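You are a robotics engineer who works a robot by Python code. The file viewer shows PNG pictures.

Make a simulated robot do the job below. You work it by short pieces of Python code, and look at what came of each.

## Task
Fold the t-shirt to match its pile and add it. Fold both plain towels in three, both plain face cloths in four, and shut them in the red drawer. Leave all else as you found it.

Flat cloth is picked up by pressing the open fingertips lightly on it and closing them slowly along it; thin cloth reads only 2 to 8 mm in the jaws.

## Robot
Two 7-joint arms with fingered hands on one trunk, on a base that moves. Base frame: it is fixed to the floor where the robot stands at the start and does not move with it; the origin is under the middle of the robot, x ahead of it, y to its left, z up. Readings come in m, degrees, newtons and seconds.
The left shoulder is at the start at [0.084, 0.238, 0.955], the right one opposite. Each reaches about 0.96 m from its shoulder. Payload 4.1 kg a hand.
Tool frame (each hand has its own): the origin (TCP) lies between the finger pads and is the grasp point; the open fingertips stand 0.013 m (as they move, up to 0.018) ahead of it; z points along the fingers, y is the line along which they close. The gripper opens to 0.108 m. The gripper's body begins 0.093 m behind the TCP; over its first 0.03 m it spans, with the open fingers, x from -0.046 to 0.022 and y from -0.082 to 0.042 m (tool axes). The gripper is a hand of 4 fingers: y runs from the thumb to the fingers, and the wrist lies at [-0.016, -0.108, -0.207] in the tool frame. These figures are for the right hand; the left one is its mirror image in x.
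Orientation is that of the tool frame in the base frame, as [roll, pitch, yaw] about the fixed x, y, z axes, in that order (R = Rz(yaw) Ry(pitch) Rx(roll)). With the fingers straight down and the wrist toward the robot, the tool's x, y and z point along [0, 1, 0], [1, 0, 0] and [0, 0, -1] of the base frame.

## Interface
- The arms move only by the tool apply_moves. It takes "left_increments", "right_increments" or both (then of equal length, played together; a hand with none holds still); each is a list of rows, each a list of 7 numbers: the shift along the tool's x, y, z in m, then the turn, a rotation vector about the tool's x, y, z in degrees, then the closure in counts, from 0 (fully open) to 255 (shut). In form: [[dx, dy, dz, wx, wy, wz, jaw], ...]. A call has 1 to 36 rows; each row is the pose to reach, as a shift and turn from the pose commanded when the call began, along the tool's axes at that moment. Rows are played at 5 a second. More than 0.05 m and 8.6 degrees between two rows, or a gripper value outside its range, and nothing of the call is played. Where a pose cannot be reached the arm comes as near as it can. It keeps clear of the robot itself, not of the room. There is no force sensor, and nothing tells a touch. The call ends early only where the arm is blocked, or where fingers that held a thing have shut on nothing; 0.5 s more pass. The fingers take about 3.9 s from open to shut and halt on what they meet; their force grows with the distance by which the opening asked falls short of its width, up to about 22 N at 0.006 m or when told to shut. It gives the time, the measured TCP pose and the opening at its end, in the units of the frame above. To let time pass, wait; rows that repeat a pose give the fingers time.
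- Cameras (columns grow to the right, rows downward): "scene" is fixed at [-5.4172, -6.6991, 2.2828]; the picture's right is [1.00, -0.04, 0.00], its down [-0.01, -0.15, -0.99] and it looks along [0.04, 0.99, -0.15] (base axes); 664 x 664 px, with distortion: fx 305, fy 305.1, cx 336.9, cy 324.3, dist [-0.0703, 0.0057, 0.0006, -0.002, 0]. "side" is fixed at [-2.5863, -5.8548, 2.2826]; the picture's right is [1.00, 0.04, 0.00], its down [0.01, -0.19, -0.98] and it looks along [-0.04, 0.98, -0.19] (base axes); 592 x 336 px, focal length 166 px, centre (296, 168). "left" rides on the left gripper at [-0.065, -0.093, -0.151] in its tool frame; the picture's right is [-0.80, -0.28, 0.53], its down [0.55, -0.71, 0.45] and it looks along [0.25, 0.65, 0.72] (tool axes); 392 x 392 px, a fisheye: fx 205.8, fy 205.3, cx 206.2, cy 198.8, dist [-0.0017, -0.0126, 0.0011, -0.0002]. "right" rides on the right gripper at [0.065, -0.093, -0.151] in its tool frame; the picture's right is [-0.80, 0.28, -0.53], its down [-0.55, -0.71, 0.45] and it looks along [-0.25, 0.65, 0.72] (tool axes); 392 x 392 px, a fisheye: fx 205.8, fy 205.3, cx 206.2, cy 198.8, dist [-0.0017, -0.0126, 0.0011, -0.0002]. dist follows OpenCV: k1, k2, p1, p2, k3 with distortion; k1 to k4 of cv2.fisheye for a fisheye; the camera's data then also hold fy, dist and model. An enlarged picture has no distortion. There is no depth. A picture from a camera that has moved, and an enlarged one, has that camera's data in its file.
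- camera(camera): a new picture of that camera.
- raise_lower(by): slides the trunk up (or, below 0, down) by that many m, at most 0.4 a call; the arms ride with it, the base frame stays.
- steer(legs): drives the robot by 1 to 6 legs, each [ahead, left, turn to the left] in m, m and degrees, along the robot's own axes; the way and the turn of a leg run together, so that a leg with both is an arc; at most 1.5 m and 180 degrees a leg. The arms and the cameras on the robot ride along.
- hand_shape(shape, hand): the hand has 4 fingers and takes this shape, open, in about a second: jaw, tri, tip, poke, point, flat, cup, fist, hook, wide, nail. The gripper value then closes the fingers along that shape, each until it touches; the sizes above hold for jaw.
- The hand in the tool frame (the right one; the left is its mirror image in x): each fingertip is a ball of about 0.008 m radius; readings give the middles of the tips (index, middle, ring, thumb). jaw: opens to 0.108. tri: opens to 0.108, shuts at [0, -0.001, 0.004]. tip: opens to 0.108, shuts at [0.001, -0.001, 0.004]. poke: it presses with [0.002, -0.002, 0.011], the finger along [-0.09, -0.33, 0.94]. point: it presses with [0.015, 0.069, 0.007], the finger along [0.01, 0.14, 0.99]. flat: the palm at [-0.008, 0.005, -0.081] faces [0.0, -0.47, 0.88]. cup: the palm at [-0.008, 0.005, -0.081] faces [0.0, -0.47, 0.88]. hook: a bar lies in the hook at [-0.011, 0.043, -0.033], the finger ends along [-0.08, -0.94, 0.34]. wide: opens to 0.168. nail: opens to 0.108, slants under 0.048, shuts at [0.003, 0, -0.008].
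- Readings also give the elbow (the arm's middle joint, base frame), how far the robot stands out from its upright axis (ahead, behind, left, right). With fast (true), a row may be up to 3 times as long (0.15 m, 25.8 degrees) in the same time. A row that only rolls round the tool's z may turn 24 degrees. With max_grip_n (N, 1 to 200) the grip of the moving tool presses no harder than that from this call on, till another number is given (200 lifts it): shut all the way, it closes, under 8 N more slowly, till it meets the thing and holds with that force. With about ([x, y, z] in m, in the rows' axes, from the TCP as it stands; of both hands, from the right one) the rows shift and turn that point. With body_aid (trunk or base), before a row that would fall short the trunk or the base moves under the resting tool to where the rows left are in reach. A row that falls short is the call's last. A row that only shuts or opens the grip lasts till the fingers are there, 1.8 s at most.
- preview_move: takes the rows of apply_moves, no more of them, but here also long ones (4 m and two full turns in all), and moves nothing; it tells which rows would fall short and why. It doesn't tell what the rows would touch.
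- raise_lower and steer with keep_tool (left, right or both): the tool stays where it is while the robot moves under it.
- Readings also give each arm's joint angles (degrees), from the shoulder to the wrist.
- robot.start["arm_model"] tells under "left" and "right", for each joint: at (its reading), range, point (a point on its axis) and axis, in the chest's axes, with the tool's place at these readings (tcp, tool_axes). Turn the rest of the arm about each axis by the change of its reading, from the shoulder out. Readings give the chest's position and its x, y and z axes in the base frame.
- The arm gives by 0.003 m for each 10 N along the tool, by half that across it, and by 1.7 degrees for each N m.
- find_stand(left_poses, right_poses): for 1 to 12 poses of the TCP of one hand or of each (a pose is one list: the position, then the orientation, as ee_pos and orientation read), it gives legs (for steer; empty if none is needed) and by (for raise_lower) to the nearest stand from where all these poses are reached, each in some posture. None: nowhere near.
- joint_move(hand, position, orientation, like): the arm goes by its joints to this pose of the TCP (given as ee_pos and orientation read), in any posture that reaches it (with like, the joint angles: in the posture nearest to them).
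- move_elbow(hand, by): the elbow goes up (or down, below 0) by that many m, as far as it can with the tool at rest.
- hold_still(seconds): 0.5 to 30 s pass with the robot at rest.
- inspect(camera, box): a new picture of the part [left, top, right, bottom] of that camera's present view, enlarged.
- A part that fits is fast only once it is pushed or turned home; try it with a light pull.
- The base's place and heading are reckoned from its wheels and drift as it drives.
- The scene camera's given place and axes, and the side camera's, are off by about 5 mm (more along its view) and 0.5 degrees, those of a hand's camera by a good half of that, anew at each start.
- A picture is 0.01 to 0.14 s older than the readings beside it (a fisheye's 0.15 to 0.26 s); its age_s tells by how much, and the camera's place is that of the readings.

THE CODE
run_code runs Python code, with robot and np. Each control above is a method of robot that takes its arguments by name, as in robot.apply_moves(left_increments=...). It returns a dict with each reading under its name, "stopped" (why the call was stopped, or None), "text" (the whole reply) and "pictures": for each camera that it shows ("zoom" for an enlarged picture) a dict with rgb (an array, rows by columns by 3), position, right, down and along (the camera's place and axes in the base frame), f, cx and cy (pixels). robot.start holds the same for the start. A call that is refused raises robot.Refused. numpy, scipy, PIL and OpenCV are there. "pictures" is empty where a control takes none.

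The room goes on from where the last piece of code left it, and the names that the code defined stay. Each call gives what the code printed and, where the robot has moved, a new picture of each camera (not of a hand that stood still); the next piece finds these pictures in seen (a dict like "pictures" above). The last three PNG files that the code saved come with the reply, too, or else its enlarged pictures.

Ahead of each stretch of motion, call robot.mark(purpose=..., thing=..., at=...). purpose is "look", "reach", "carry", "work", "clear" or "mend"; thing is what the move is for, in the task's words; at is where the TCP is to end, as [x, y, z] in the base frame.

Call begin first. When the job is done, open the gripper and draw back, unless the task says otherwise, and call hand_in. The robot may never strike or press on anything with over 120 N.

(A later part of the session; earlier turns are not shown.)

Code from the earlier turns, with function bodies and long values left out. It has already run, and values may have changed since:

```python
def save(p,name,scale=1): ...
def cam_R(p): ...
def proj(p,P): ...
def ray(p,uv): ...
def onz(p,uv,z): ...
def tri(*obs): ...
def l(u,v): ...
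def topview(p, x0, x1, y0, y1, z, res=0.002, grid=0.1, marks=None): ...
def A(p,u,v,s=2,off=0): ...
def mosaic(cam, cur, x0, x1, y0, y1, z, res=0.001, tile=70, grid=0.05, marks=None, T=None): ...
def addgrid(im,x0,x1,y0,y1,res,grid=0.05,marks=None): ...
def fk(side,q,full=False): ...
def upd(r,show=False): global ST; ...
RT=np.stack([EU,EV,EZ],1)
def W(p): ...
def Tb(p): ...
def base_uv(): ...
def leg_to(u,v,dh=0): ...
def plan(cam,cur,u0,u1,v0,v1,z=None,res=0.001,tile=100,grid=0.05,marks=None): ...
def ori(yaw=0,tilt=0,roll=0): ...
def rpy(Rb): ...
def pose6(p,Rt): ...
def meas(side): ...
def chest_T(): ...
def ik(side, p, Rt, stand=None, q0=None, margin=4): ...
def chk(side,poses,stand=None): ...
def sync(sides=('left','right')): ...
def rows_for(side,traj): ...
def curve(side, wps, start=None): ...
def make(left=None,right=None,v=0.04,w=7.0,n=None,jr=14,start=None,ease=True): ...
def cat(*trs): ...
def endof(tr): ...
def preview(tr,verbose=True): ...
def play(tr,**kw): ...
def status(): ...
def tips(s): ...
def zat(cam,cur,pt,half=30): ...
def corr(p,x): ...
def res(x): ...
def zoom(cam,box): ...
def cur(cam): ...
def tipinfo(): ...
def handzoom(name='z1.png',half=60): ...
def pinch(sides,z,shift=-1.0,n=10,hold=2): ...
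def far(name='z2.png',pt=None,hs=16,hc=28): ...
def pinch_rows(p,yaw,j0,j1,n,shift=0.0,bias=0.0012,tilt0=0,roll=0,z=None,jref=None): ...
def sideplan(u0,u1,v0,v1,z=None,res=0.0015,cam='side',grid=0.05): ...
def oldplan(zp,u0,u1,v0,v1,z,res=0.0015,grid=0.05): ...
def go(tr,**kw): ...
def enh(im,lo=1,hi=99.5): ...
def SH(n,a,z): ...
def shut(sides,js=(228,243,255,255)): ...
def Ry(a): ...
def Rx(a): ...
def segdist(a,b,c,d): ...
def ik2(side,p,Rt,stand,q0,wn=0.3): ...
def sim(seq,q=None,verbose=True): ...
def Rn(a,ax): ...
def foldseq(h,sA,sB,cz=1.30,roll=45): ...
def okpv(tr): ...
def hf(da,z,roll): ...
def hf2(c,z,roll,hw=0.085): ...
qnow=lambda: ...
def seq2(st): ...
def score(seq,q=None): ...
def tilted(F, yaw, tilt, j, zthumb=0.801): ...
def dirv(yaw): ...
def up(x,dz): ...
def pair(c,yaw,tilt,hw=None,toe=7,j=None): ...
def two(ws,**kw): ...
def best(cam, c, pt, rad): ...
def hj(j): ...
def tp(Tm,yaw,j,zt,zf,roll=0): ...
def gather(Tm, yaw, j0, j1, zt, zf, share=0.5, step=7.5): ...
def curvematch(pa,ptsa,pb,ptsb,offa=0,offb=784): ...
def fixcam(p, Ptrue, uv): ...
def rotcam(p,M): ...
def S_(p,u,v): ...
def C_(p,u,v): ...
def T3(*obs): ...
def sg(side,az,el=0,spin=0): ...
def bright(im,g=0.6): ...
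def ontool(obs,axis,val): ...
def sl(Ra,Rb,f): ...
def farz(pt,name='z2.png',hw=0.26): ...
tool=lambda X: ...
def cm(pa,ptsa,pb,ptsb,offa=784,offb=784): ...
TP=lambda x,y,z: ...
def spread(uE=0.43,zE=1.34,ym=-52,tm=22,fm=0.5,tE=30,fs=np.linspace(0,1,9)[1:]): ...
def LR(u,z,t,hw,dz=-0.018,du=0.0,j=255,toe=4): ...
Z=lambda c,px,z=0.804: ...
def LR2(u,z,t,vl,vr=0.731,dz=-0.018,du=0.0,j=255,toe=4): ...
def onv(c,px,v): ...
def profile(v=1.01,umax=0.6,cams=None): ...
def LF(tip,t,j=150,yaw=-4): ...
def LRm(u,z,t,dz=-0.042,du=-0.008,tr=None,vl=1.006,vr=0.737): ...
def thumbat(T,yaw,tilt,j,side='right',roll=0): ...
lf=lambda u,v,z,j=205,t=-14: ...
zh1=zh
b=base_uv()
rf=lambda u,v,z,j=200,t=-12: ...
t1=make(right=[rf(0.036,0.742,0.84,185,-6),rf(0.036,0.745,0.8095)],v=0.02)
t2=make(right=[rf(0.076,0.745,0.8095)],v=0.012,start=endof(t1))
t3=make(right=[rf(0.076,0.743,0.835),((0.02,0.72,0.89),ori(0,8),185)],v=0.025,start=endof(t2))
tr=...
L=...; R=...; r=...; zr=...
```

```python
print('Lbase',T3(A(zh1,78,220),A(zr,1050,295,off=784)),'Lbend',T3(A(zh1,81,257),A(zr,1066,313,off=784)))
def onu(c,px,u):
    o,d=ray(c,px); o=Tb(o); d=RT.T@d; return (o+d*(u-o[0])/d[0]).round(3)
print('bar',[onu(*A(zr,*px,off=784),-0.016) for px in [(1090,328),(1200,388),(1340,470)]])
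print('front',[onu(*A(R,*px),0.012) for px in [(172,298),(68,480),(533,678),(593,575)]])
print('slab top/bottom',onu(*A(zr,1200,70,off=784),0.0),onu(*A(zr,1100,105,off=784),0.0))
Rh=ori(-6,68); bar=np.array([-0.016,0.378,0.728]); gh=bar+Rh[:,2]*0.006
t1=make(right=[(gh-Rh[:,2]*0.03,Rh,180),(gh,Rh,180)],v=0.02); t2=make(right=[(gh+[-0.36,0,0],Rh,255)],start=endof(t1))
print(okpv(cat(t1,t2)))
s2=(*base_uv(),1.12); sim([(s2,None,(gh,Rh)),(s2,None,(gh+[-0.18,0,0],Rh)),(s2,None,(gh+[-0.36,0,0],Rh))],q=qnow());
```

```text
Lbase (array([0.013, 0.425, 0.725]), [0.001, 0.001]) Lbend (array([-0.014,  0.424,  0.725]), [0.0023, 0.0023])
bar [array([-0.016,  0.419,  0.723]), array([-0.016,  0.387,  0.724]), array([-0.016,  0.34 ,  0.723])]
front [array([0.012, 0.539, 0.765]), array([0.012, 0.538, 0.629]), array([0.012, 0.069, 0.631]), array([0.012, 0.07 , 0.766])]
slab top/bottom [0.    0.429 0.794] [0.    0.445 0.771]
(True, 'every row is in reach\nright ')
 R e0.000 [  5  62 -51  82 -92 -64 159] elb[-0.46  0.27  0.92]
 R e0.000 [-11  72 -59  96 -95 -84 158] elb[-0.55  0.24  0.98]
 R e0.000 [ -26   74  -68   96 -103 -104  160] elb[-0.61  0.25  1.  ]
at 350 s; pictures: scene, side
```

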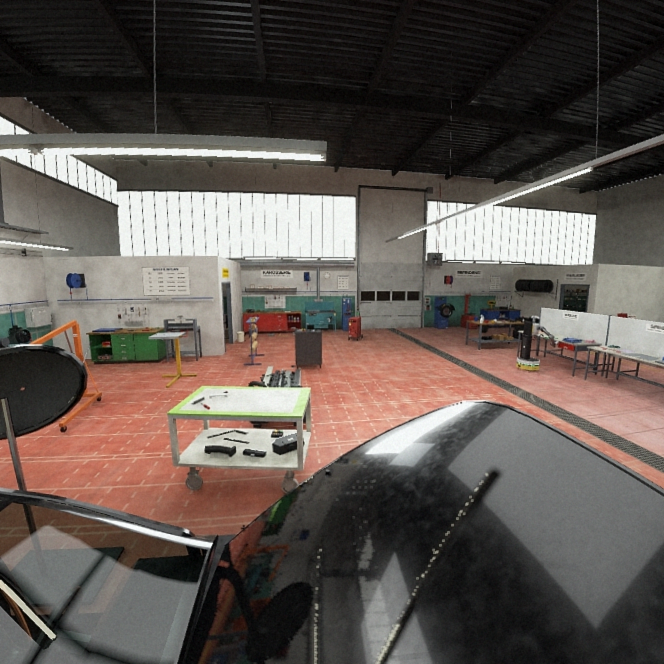

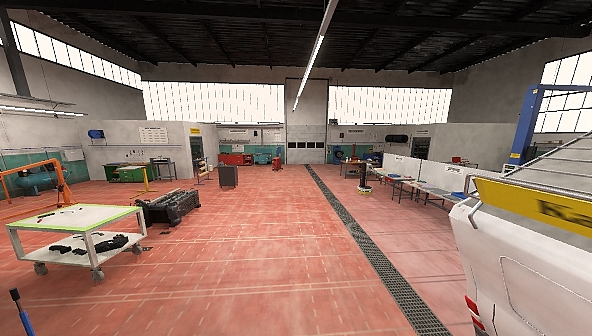

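```python
bar=np.array([-0.016,0.378,0.724]); gh=bar+Rh[:,2]*0.005
robot.mark(purpose='reach',thing='red drawer',at=[float(x) for x in W(gh)])
t1=make(right=[(gh-Rh[:,2]*0.028,Rh,185),(gh,Rh,188)],v=0.018)
t2={'right':[(gh,Rh,j) for j in (230,255,255)]}
r=go(cat(t1,t2)); tipinfo()
robot.mark(purpose='work',thing='red drawer',at=[float(x) for x in W(gh+[-0.33,0,0])])
t3={'right':[(gh+[-d,0,0],Rh,255) for d in (0.004,0.010,0.018,0.028,0.042,0.06,0.082,0.105,0.13,0.155,0.178,0.198,0.212,0.22)]}
r=go(t3); tipinfo()
R=cur('right'); save(bright(R['rgb'],.7),'z1.png',2); cs,cc=farz((-0.08,0.31,0.72),hw=0.36)
```

```text
left t=353 [-0.085   0.9584  0.8097] err [ 0.0003 -0.0002 -0.0007] 0.1deg gap 0.0432 q [ 34.  46. -95. 122. -64. -93. 108.] elb [-0.3   1.32  0.89]
right t=353 [-0.0095  0.3776  0.7199] err [ 0.0019  0.0001 -0.0022] 0.4deg gap 0.0086 q [  4.  62. -49.  81. -95. -62. 160.] elb [-0.47  0.28  0.92]
left tips z [0.8246 0.8245 0.8275 0.7748] tool [ 0.0303  0.0051  0.03    0.0048  0.0302 -0.0004 -0.0302  0.0026]
right tips z [0.7178 0.7195 0.7227 0.7062] tool [ 0.0072  0.002   0.0092  0.0027  0.0121  0.0016 -0.006   0.0004]
left t=357 [-0.0844  0.9587  0.8091] err [ 0.0008  0.0001 -0.0013] 0.1deg gap 0.0432 q [ 34.  46. -95. 121. -64. -93. 108.] elb [-0.3   1.32  0.89]
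right t=357 [-0.2237  0.3793  0.7196] err [ 0.0077  0.0018 -0.0025] 0.7deg gap 0.0065 q [ -20.   70.  -51.   96. -101.  -82.  160.] elb [-0.59  0.25  0.98]
left tips z [0.824  0.8239 0.8269 0.7742] tool [ 0.0303  0.0051  0.03    0.0048  0.0302 -0.0004 -0.0302  0.0026]
right tips z [0.7174 0.7201 0.7234 0.7059] tool [ 0.0075  0.0029  0.0106  0.0037  0.013   0.001  -0.006   0.0004]
at 357 s; pictures: scene, right, side, z1.png, z2.png
```

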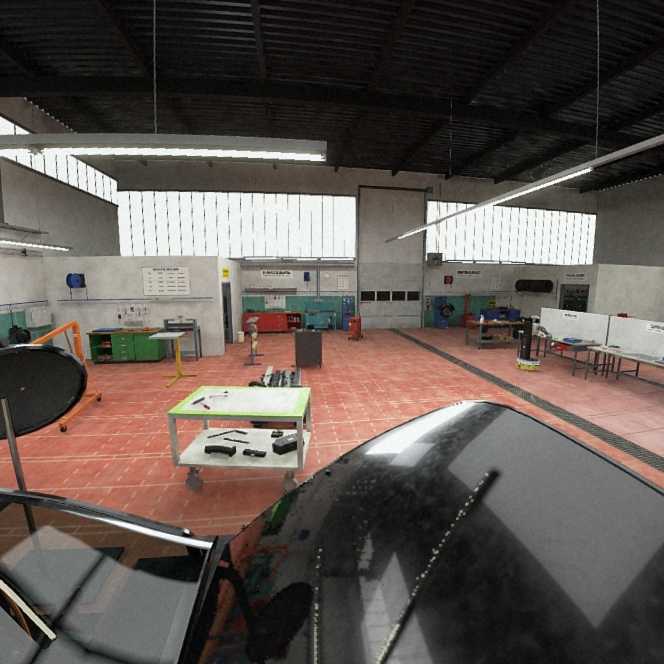

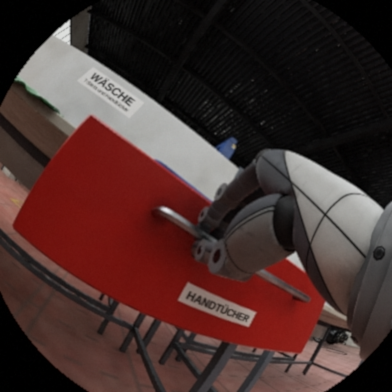

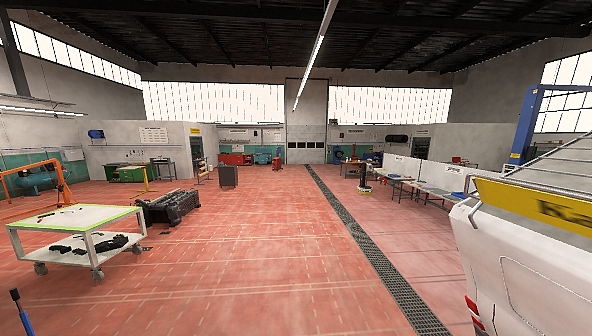

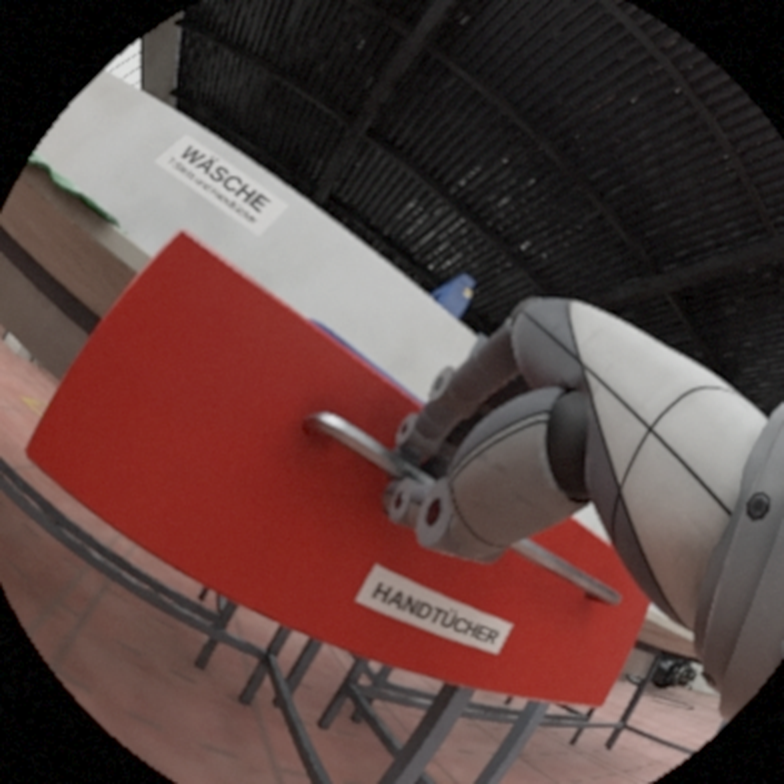

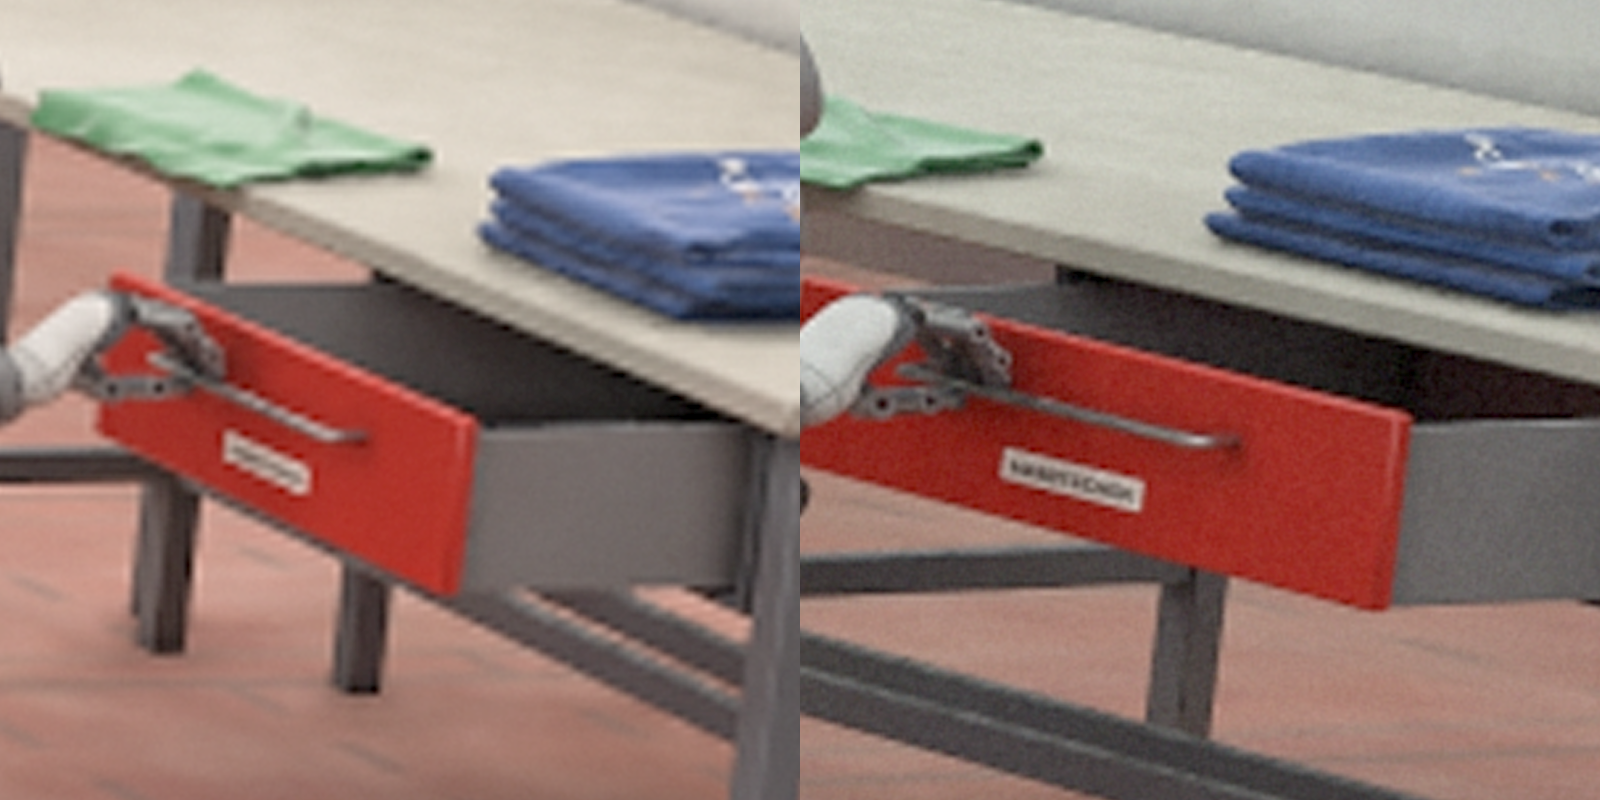

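```python
L=cur('left'); zl=zoom('left',[292,120,392,260]); save(np.hstack([bright(L['rgb'],.45),bright(zl['rgb'],.45)]),'z1.png',2)
for u in (0.0,0.1,0.2,0.3,0.4,0.5): print(u,(proj(zl,W([u,0.545,0.62]))*2+[784,0]).round())
```

```text
0.0 [[2671.  303.]]
0.1 [[1911.  370.]]
0.2 [[1570.  400.]]
0.3 [[1376.  417.]]
0.4 [[1251.  428.]]
0.5 [[1163.  436.]]
at 357 s; pictures: z1.png
```

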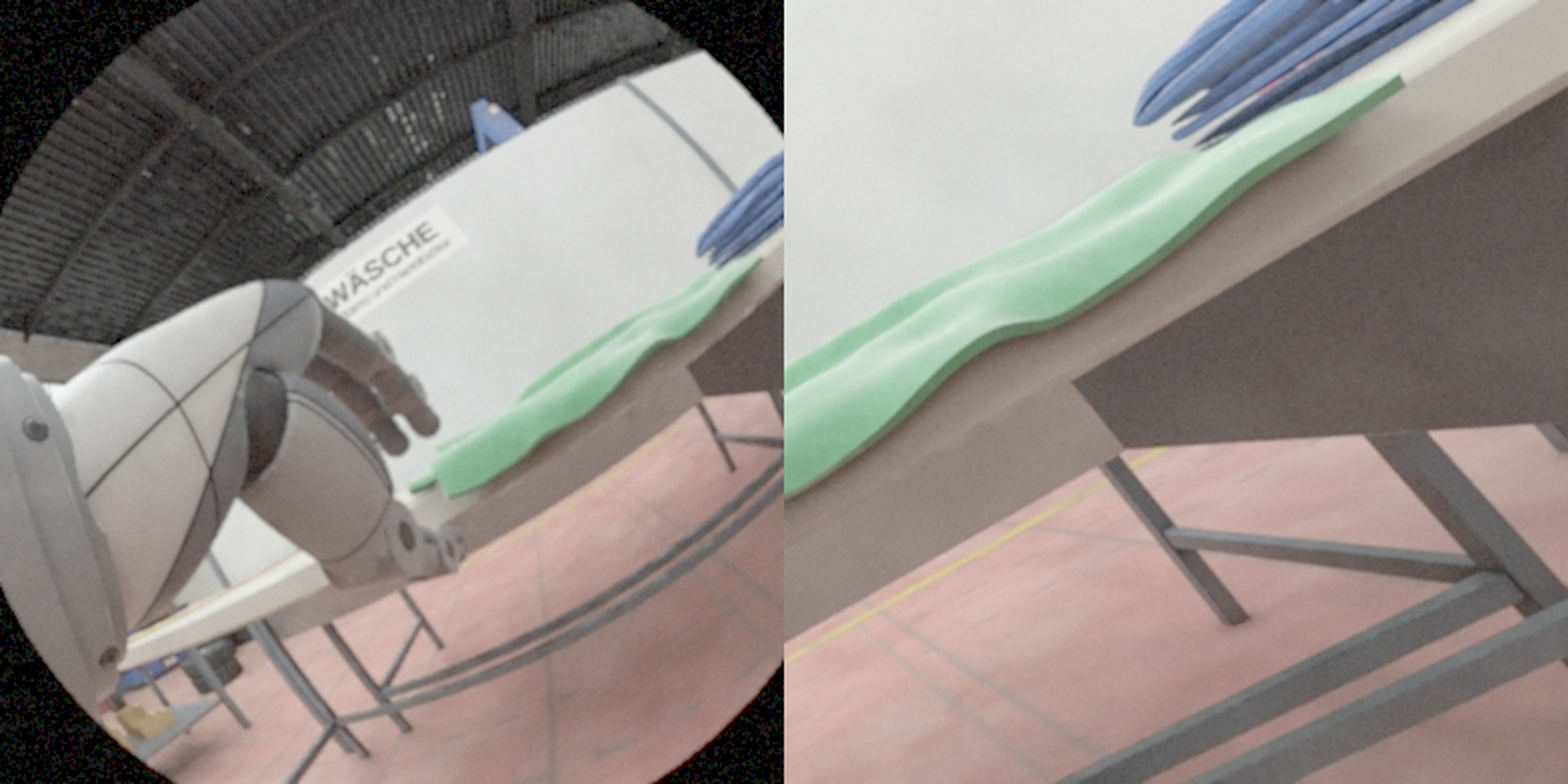

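```python
t3={'right':[(gh+[-d,0.001,-0.001],Rh,255) for d in (0.228,0.242,0.26,0.278,0.295,0.31,0.323,0.334,0.344,0.353,0.361,0.368)]}
r=go(t3); tipinfo(); cs,cc=farz((-0.15,0.31,0.72),hw=0.36)
```

```text
left t=360 [-0.0846  0.9595  0.8091] err [ 0.0007  0.0008 -0.0013] 0.1deg gap 0.0432 q [ 34.  46. -95. 121. -64. -93. 108.] elb [-0.3   1.32  0.89]
right t=360 [-0.3716  0.3806  0.7189] err [ 0.0077  0.0021 -0.0022] 0.6deg gap 0.006 q [ -34.   70.  -54.   94. -108.  -97.  163.] elb [-0.65  0.26  1.  ]
left tips z [0.824  0.8239 0.8268 0.7742] tool [ 0.0303  0.0051  0.03    0.0048  0.0302 -0.0004 -0.0302  0.0026]
right tips z [0.718  0.7197 0.7227 0.7043] tool [ 0.009   0.0033  0.0109  0.0037  0.013   0.001  -0.0068  0.0007]
at 360 s; pictures: scene, right, side, z2.png
```

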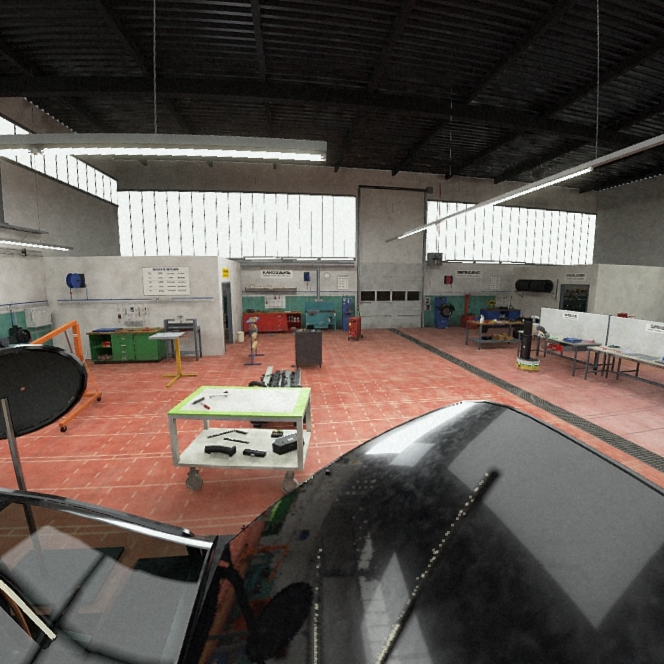

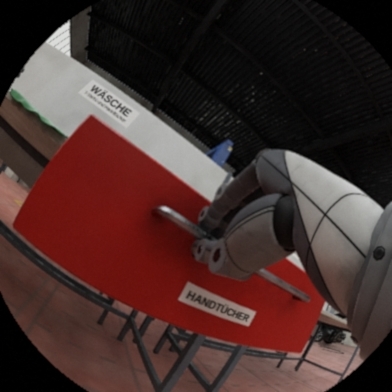

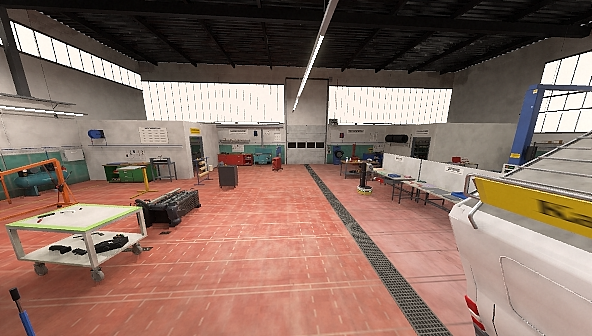

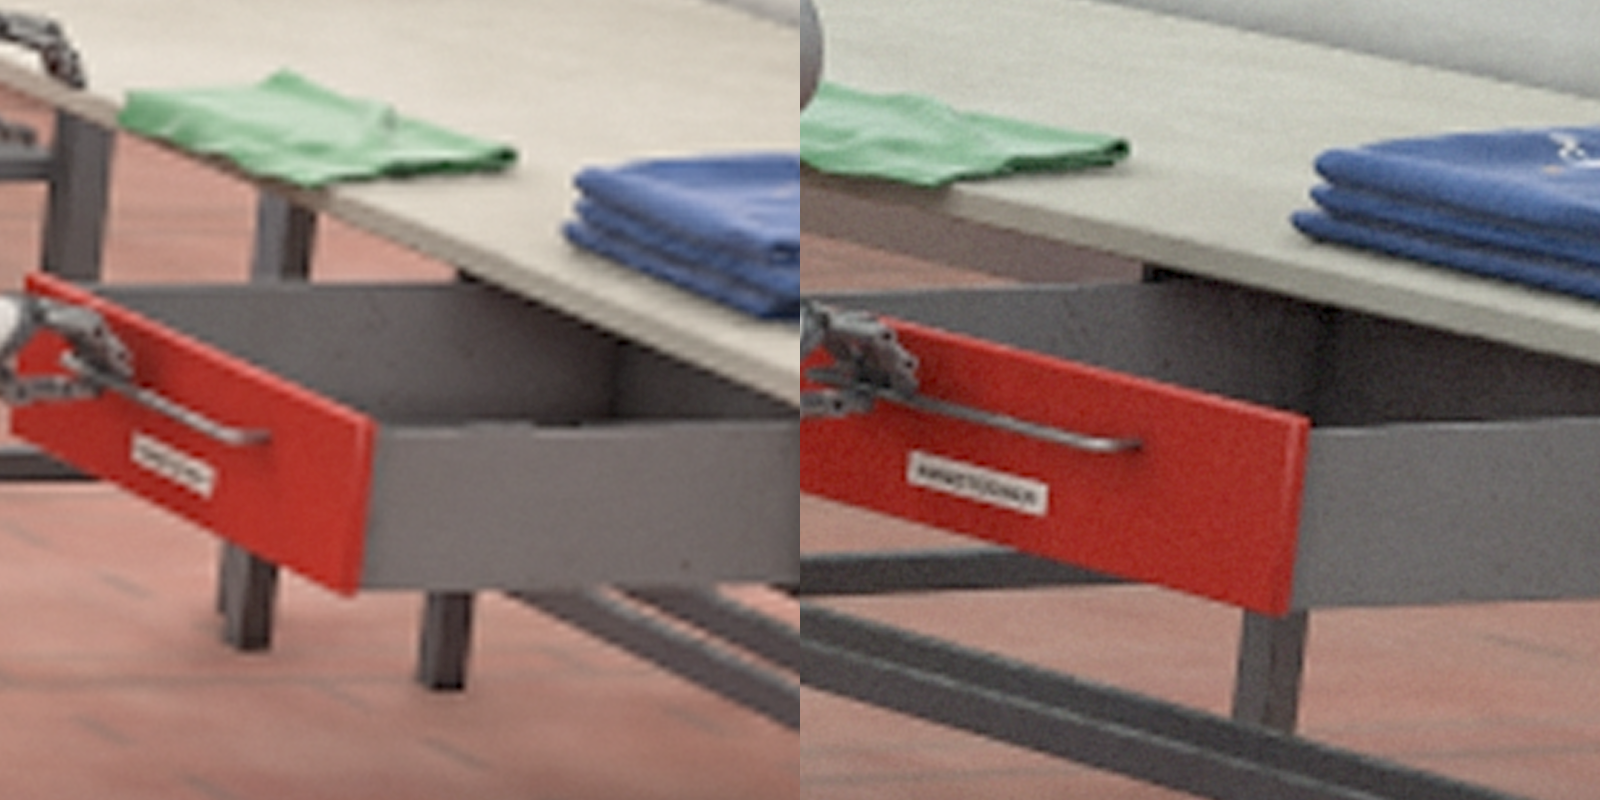

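```python
robot.mark(purpose='clear',thing='red drawer',at=[float(x) for x in W([-0.40,0.38,0.89])])
pr_=meas('right')[0]+[0,0,0.002]
r=go({'right':[(pr_,Rh,225),(pr_,Rh,190),(pr_-Rh[:,2]*0.010,ori(-6,66),178),(pr_-Rh[:,2]*0.024,ori(-6,63),170),(pr_-Rh[:,2]*0.036,ori(-6,60),165)]})
if r:
    r=upd(robot.raise_lower(by=0.16)); sync(); status()
    s2=(*base_uv(),1.28)
    Rw=[((-0.33,0.40,0.93),ori(-2,25),160),((-0.22,0.50,0.93),ori(0,15),155)]
    sim([(s2,None,w[:2]) for w in Rw]+[(s2,((-0.02,0.96,0.79),ori(-4,62)),((-0.02,0.71,0.80),ori(4,55)))],q=qnow())
    robot.mark(purpose='reach',thing='green towel',at=[float(x) for x in W([-0.01,0.71,0.80])])
    r=go(make(right=Rw,w=7))
    R=cur('right'); save(bright(R['rgb'],.6),'z1.png',2)
```

```text
left t=362 [-0.0852  0.9584  0.8096] err [ 0.0001 -0.0002 -0.0008] 0.1deg gap 0.0432 q [ 34.  46. -95. 121. -64. -92. 108.] elb [-0.3   1.32  0.89]
right t=362 [-0.4046  0.3837  0.7327] err [ 0.0002 -0.0004 -0.0017] 0.3deg gap 0.0346 q [ -39.   76.  -56.  102. -106.  -95.  161.] elb [-0.65  0.25  1.04]
left t=364 [-0.0848  0.9584  0.9687] err [0. 0. 0.] 0.0deg gap 0.0432 q [ 34.  46. -95. 121. -64. -92. 108.] elb [-0.3   1.32  1.05]
right t=364 [-0.4041  0.3843  0.892 ] err [0. 0. 0.] 0.0deg gap 0.0346 q [ -38.   76.  -57.  102. -106.  -96.  161.] elb [-0.65  0.25  1.2 ]
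 R e0.000 [-34 106 -58 131 -78 -66 153] elb[-0.53  0.22  1.36]
 R e0.012 [  64   91 -143  140  -50  -65  136] elb[-0.39  0.23  1.33]
 L e0.000 [ 32  34 -98  79 -69 -87 137] elb[-0.3   1.25  1.  ] R e0.000 [  47   35 -119   89  -50  -95  140] elb[-0.23  0.44  1.06] d=0.26
left t=368 [-0.0845  0.9588  0.9697] err [0.0002 0.0004 0.001 ] 0.1deg gap 0.0432 q [ 34.  46. -95. 122. -64. -93. 107.] elb [-0.3   1.32  1.05]
right t=368 [-0.2199  0.4991  0.9306] err [ 0.0001 -0.0009  0.0006] 0.2deg gap 0.0395 q [  41.   95. -114.  144.  -42.  -63.  124.] elb [-0.44  0.23  1.31]
at 368 s; pictures: scene, right, left, side, z1.png
```

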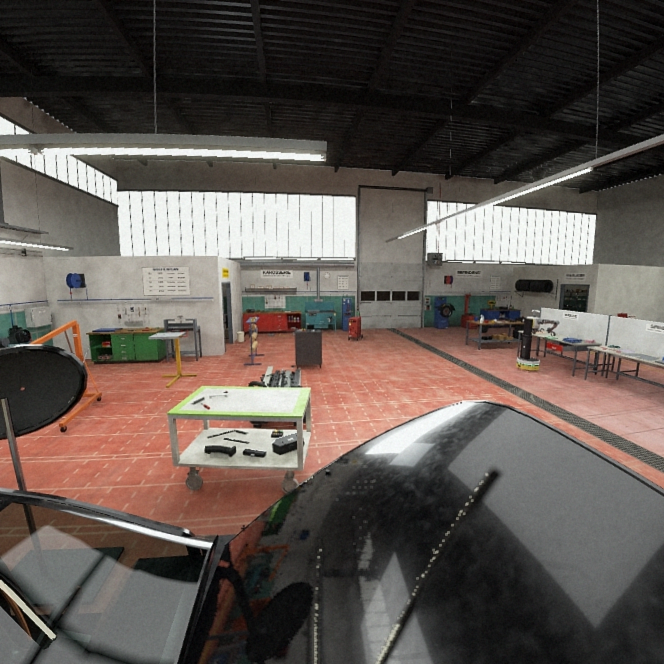

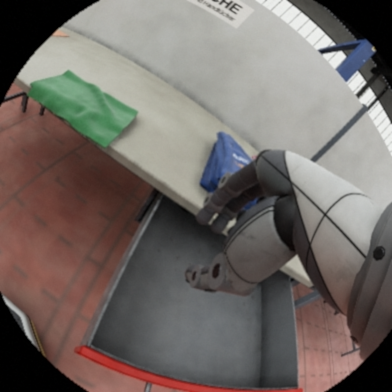

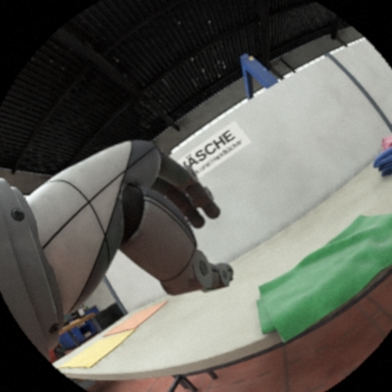

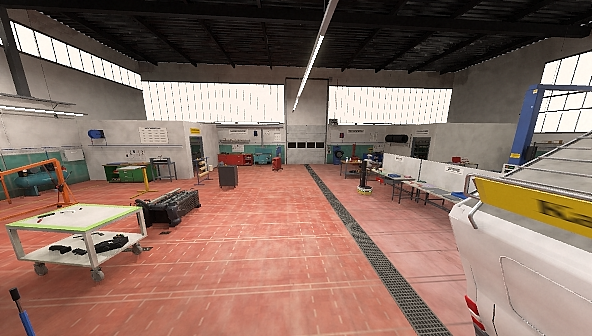

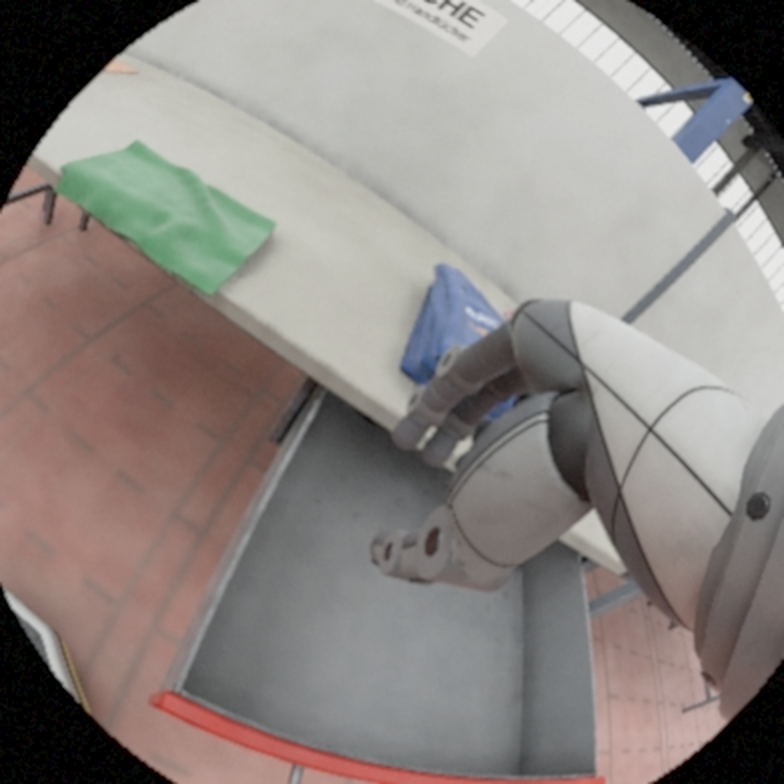

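```python
zd=zoom('right',[240,270,320,392]); zd2=zoom('right',[60,290,160,392])
save(np.hstack([bright(zd['rgb'],.6),bright(zd2['rgb'],.6)]),'z3.png',2)
print('Rwall top',Z(*A(R,584,600),0.755),Z(*A(R,592,760),0.755),'Lwall top',Z(*A(R,186,685),0.755),Z(*A(R,322,395),0.755),'panel',Z(*A(R,165,692),0.765),Z(*A(R,152,703),0.765),Z(*A(R,400,760),0.765))
print('floor',onv(*A(R,522,620),0.085),onv(*A(R,522,760),0.085))
L=cur('left'); zl=zoom('left',[250,280,330,360]); zr=zoom('right',[15,65,125,175]); save(np.hstack([bright(zl['rgb'],.6),bright(zr['rgb'],.6)]),'z1.png',2)
```

```text
Rwall top [-0.068  0.085  0.755] [-0.31   0.087  0.755] Lwall top [-0.32   0.534  0.755] [0.012 0.536 0.755] panel [-0.332  0.546  0.765] [-0.344  0.551  0.765] [-0.324  0.368  0.765]
floor [-0.057  0.085  0.634] [-0.296  0.085  0.641]
at 368 s; pictures: z3.png, z1.png
```

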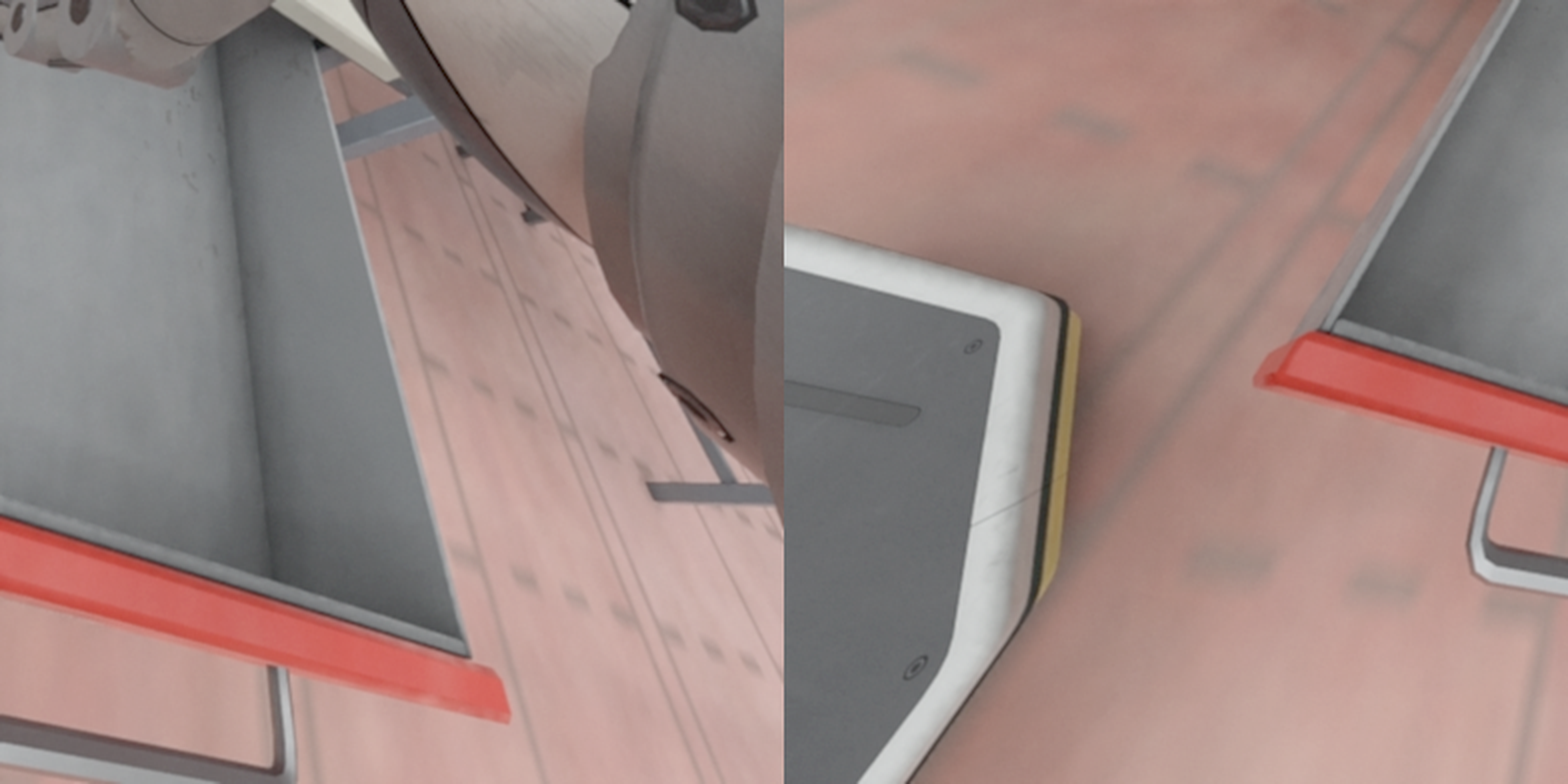

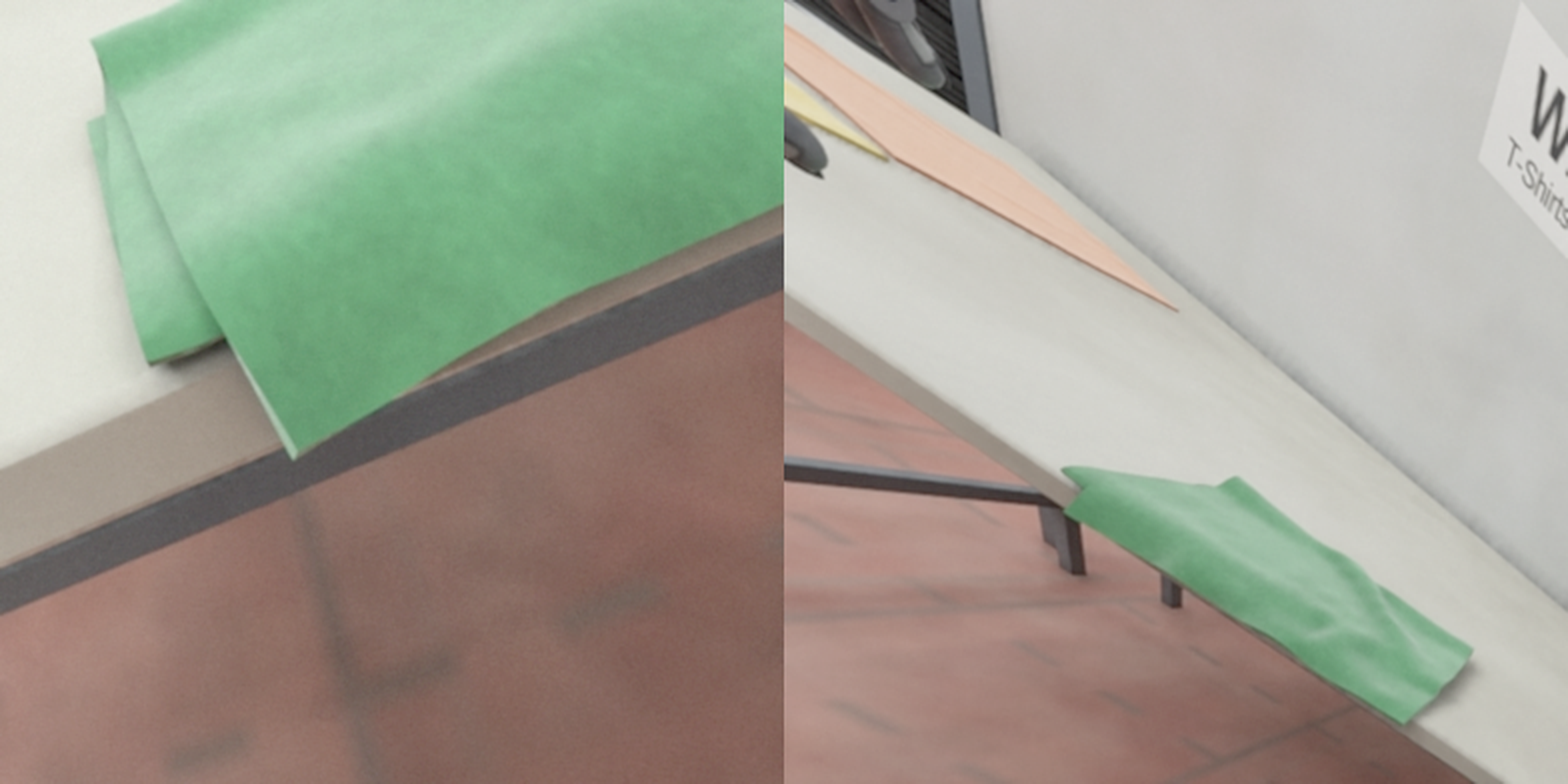

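```python
status()
import inspect as _i
```

```text
left t=368 [-0.0845  0.9588  0.9697] err [0.0002 0.0004 0.001 ] 0.1deg gap 0.0432 q [ 34.  46. -95. 122. -64. -93. 107.] elb [-0.3   1.32  1.05]
right t=368 [-0.2199  0.4991  0.9306] err [ 0.0001 -0.0009  0.0006] 0.2deg gap 0.0395 q [  41.   95. -114.  144.  -42.  -63.  124.] elb [-0.44  0.23  1.31]
at 368 s; pictures: none, as the robot has not moved
```

```python
L=cur('left'); R=cur('right')
save(np.hstack([L['rgb'],R['rgb']]),'z0.png',2)
zl=zat('left',L,(-0.01,0.95,0.795),half=50); zr=zat('right',R,(-0.01,0.8,0.795),half=70)
print(zl['rgb'].shape,zr['rgb'].shape)
save(np.hstack([zl['rgb'],zr['rgb']]),'z1.png',2)
cs,cc=farz((0.05,0.85,0.8),hw=0.35)
```

```text
(392, 392, 3) (392, 392, 3)
at 368 s; pictures: z0.png, z1.png, z2.png
```

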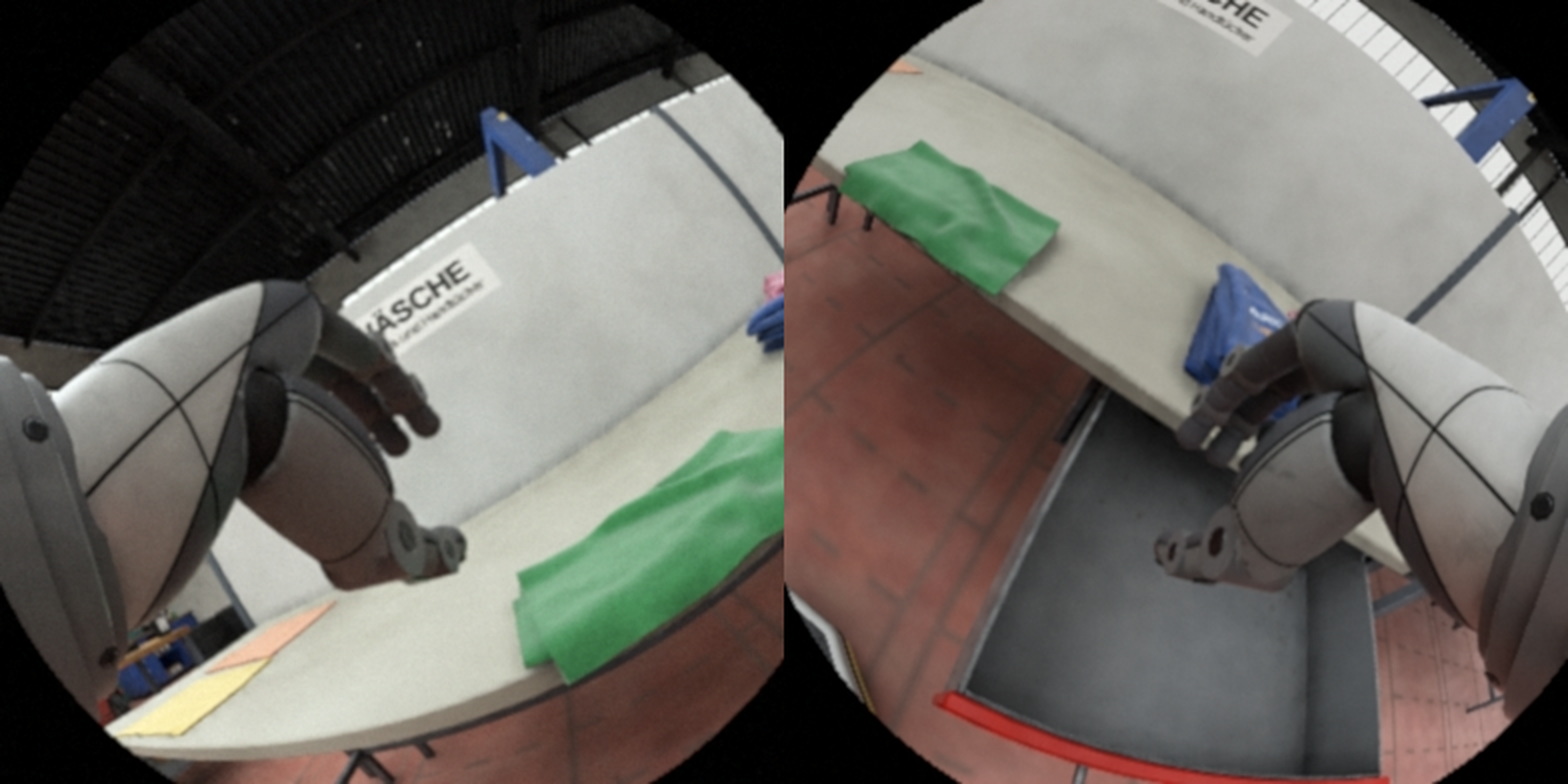

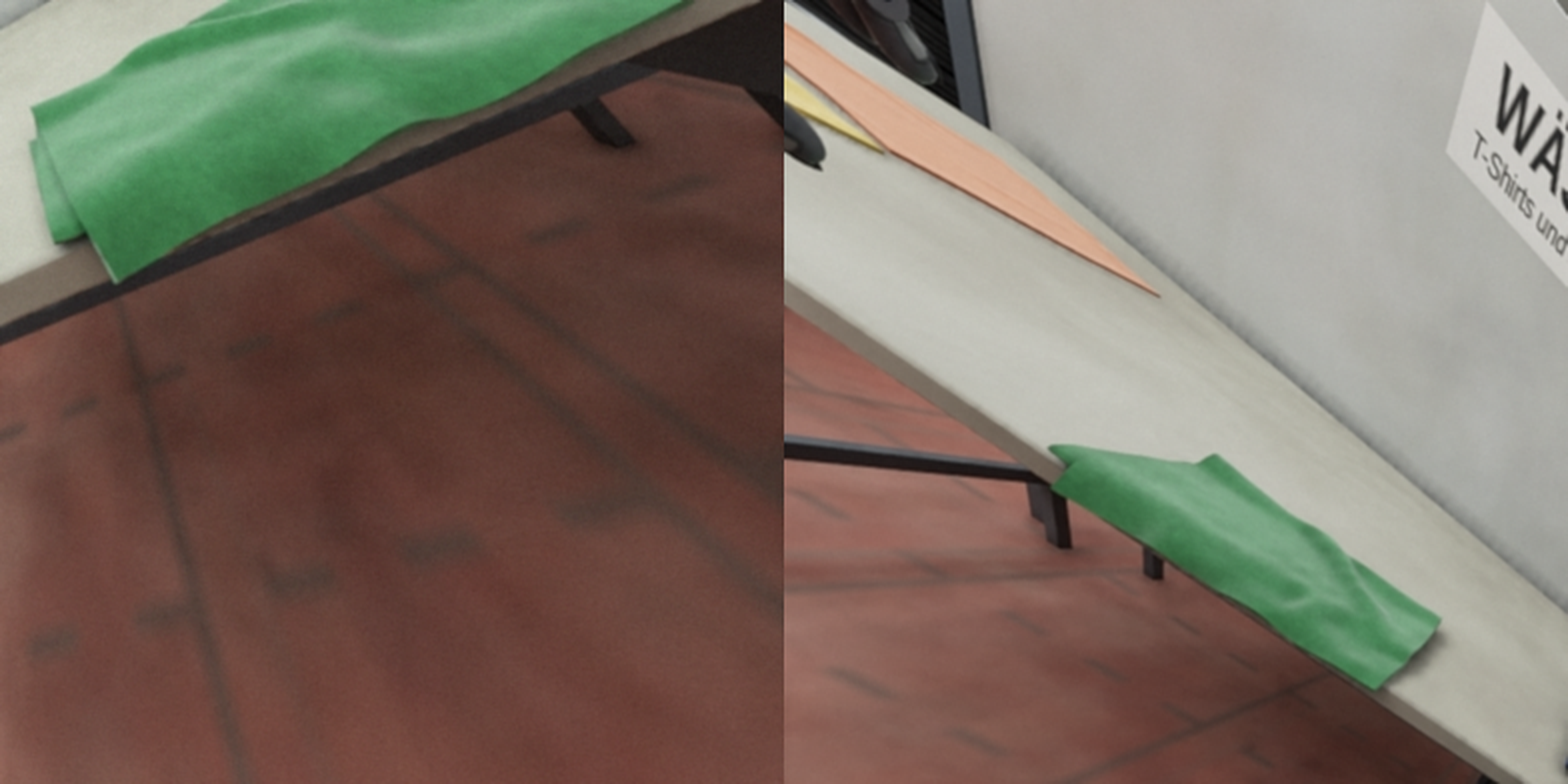

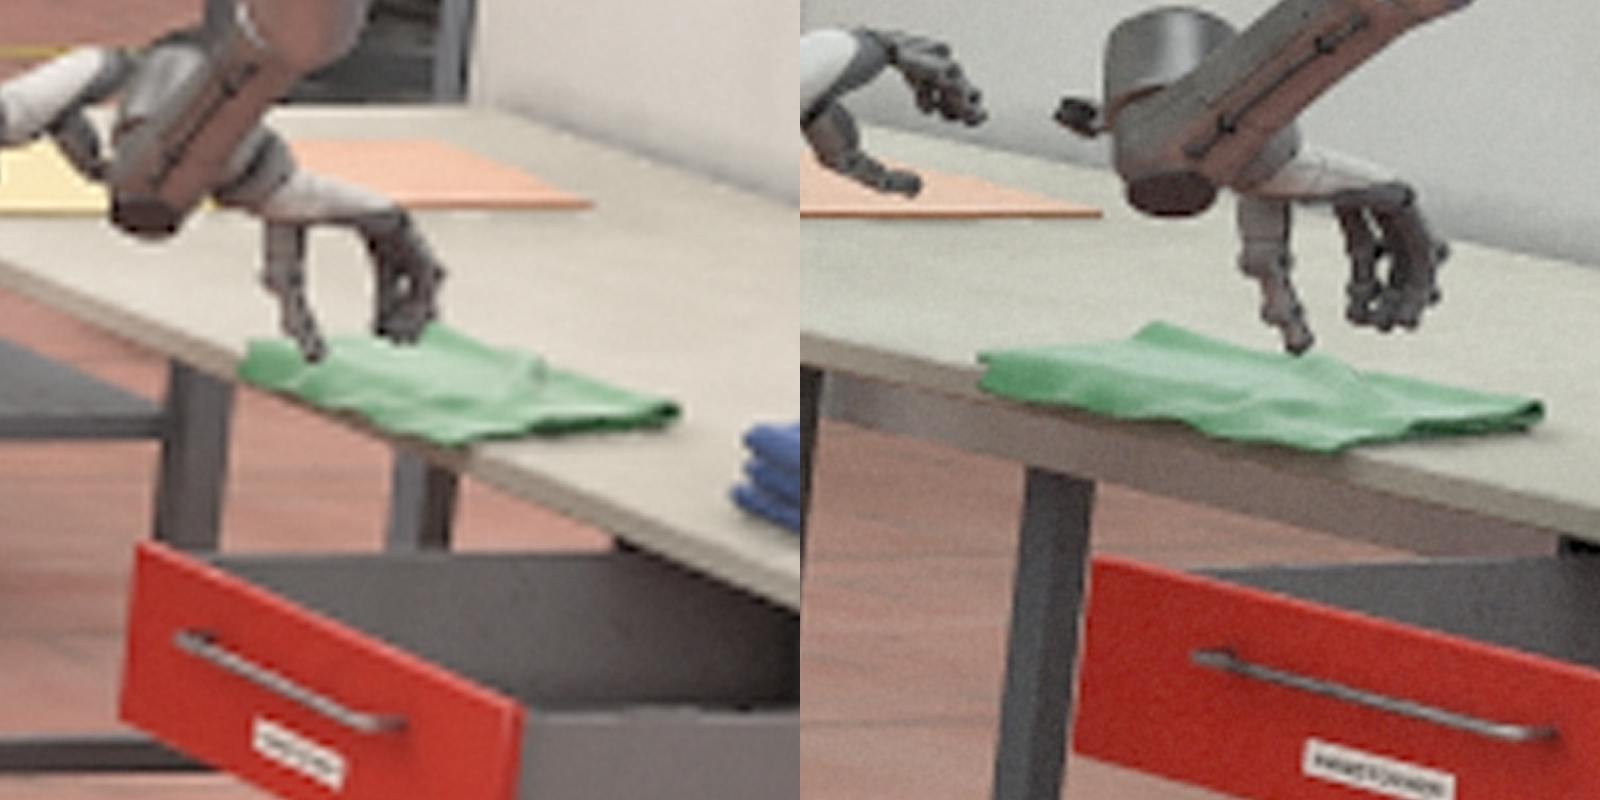

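```python
print('left corner',T3(A(zl,116,284),A(zr,1053,487,off=784)))
print('left fold near',T3(A(zl,55,243),A(zr,1049,447,off=784)))
print('left fold far',T3(A(zl,32,106),A(zr,1215,454,off=784)))
print('right corner',T3(A(zr,1378,689,off=784),(cs,(445,446)),(cc,(1335,451))))
for z in (0.79,0.795,0.80,0.805): print(z,Z(*A(zr,1378,689,off=784),z))
# table edge
print('edge R cam',Z(*A(zr,1540,783,off=784),0.8),Z(*A(zr,1392,688,off=784),0.8),Z(*A(zr,790,282,off=784),0.8),Z(*A(zr,1060,462,off=784),0.8))
print('edge L cam',Z(*A(zl,2,283),0.8),Z(*A(zl,85,243),0.8))
print(Z(*A(zl,88,236),0.803), Z(*A(zl,88,236),0.808))
zl2=zat('left',L,(-0.01,0.72,0.8),half=35); zr2=zat('right',R,(-0.01,0.70,0.8),half=30)
save(np.hstack([zl2['rgb'],zr2['rgb']]),'z1.png',2)
```

```text
left corner (array([-0.019,  0.972,  0.792]), [0.0036, 0.0036])
left fold near (array([0.004, 0.997, 0.808]), [0.0032, 0.0032])
left fold far (array([0.146, 0.992, 0.831]), [0.0005, 0.0005])
right corner (array([-0.005,  0.692,  0.799]), [0.0018, 0.0038, 0.0053])
0.79 [0.007 0.698 0.79 ]
0.795 [-0.     0.695  0.795]
0.8 [-0.007  0.693  0.8  ]
0.805 [-0.013  0.69   0.805]
edge R cam [0.017 0.497 0.8  ] [0.008 0.686 0.8  ] [0.009 1.168 0.8  ] [0.011 0.997 0.8  ]
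edge L cam [-0.002  1.038  0.8  ] [-0.    0.98  0.8 ]
[-0.001  0.976  0.803] [-0.009  0.974  0.808]
at 368 s; pictures: z1.png
```

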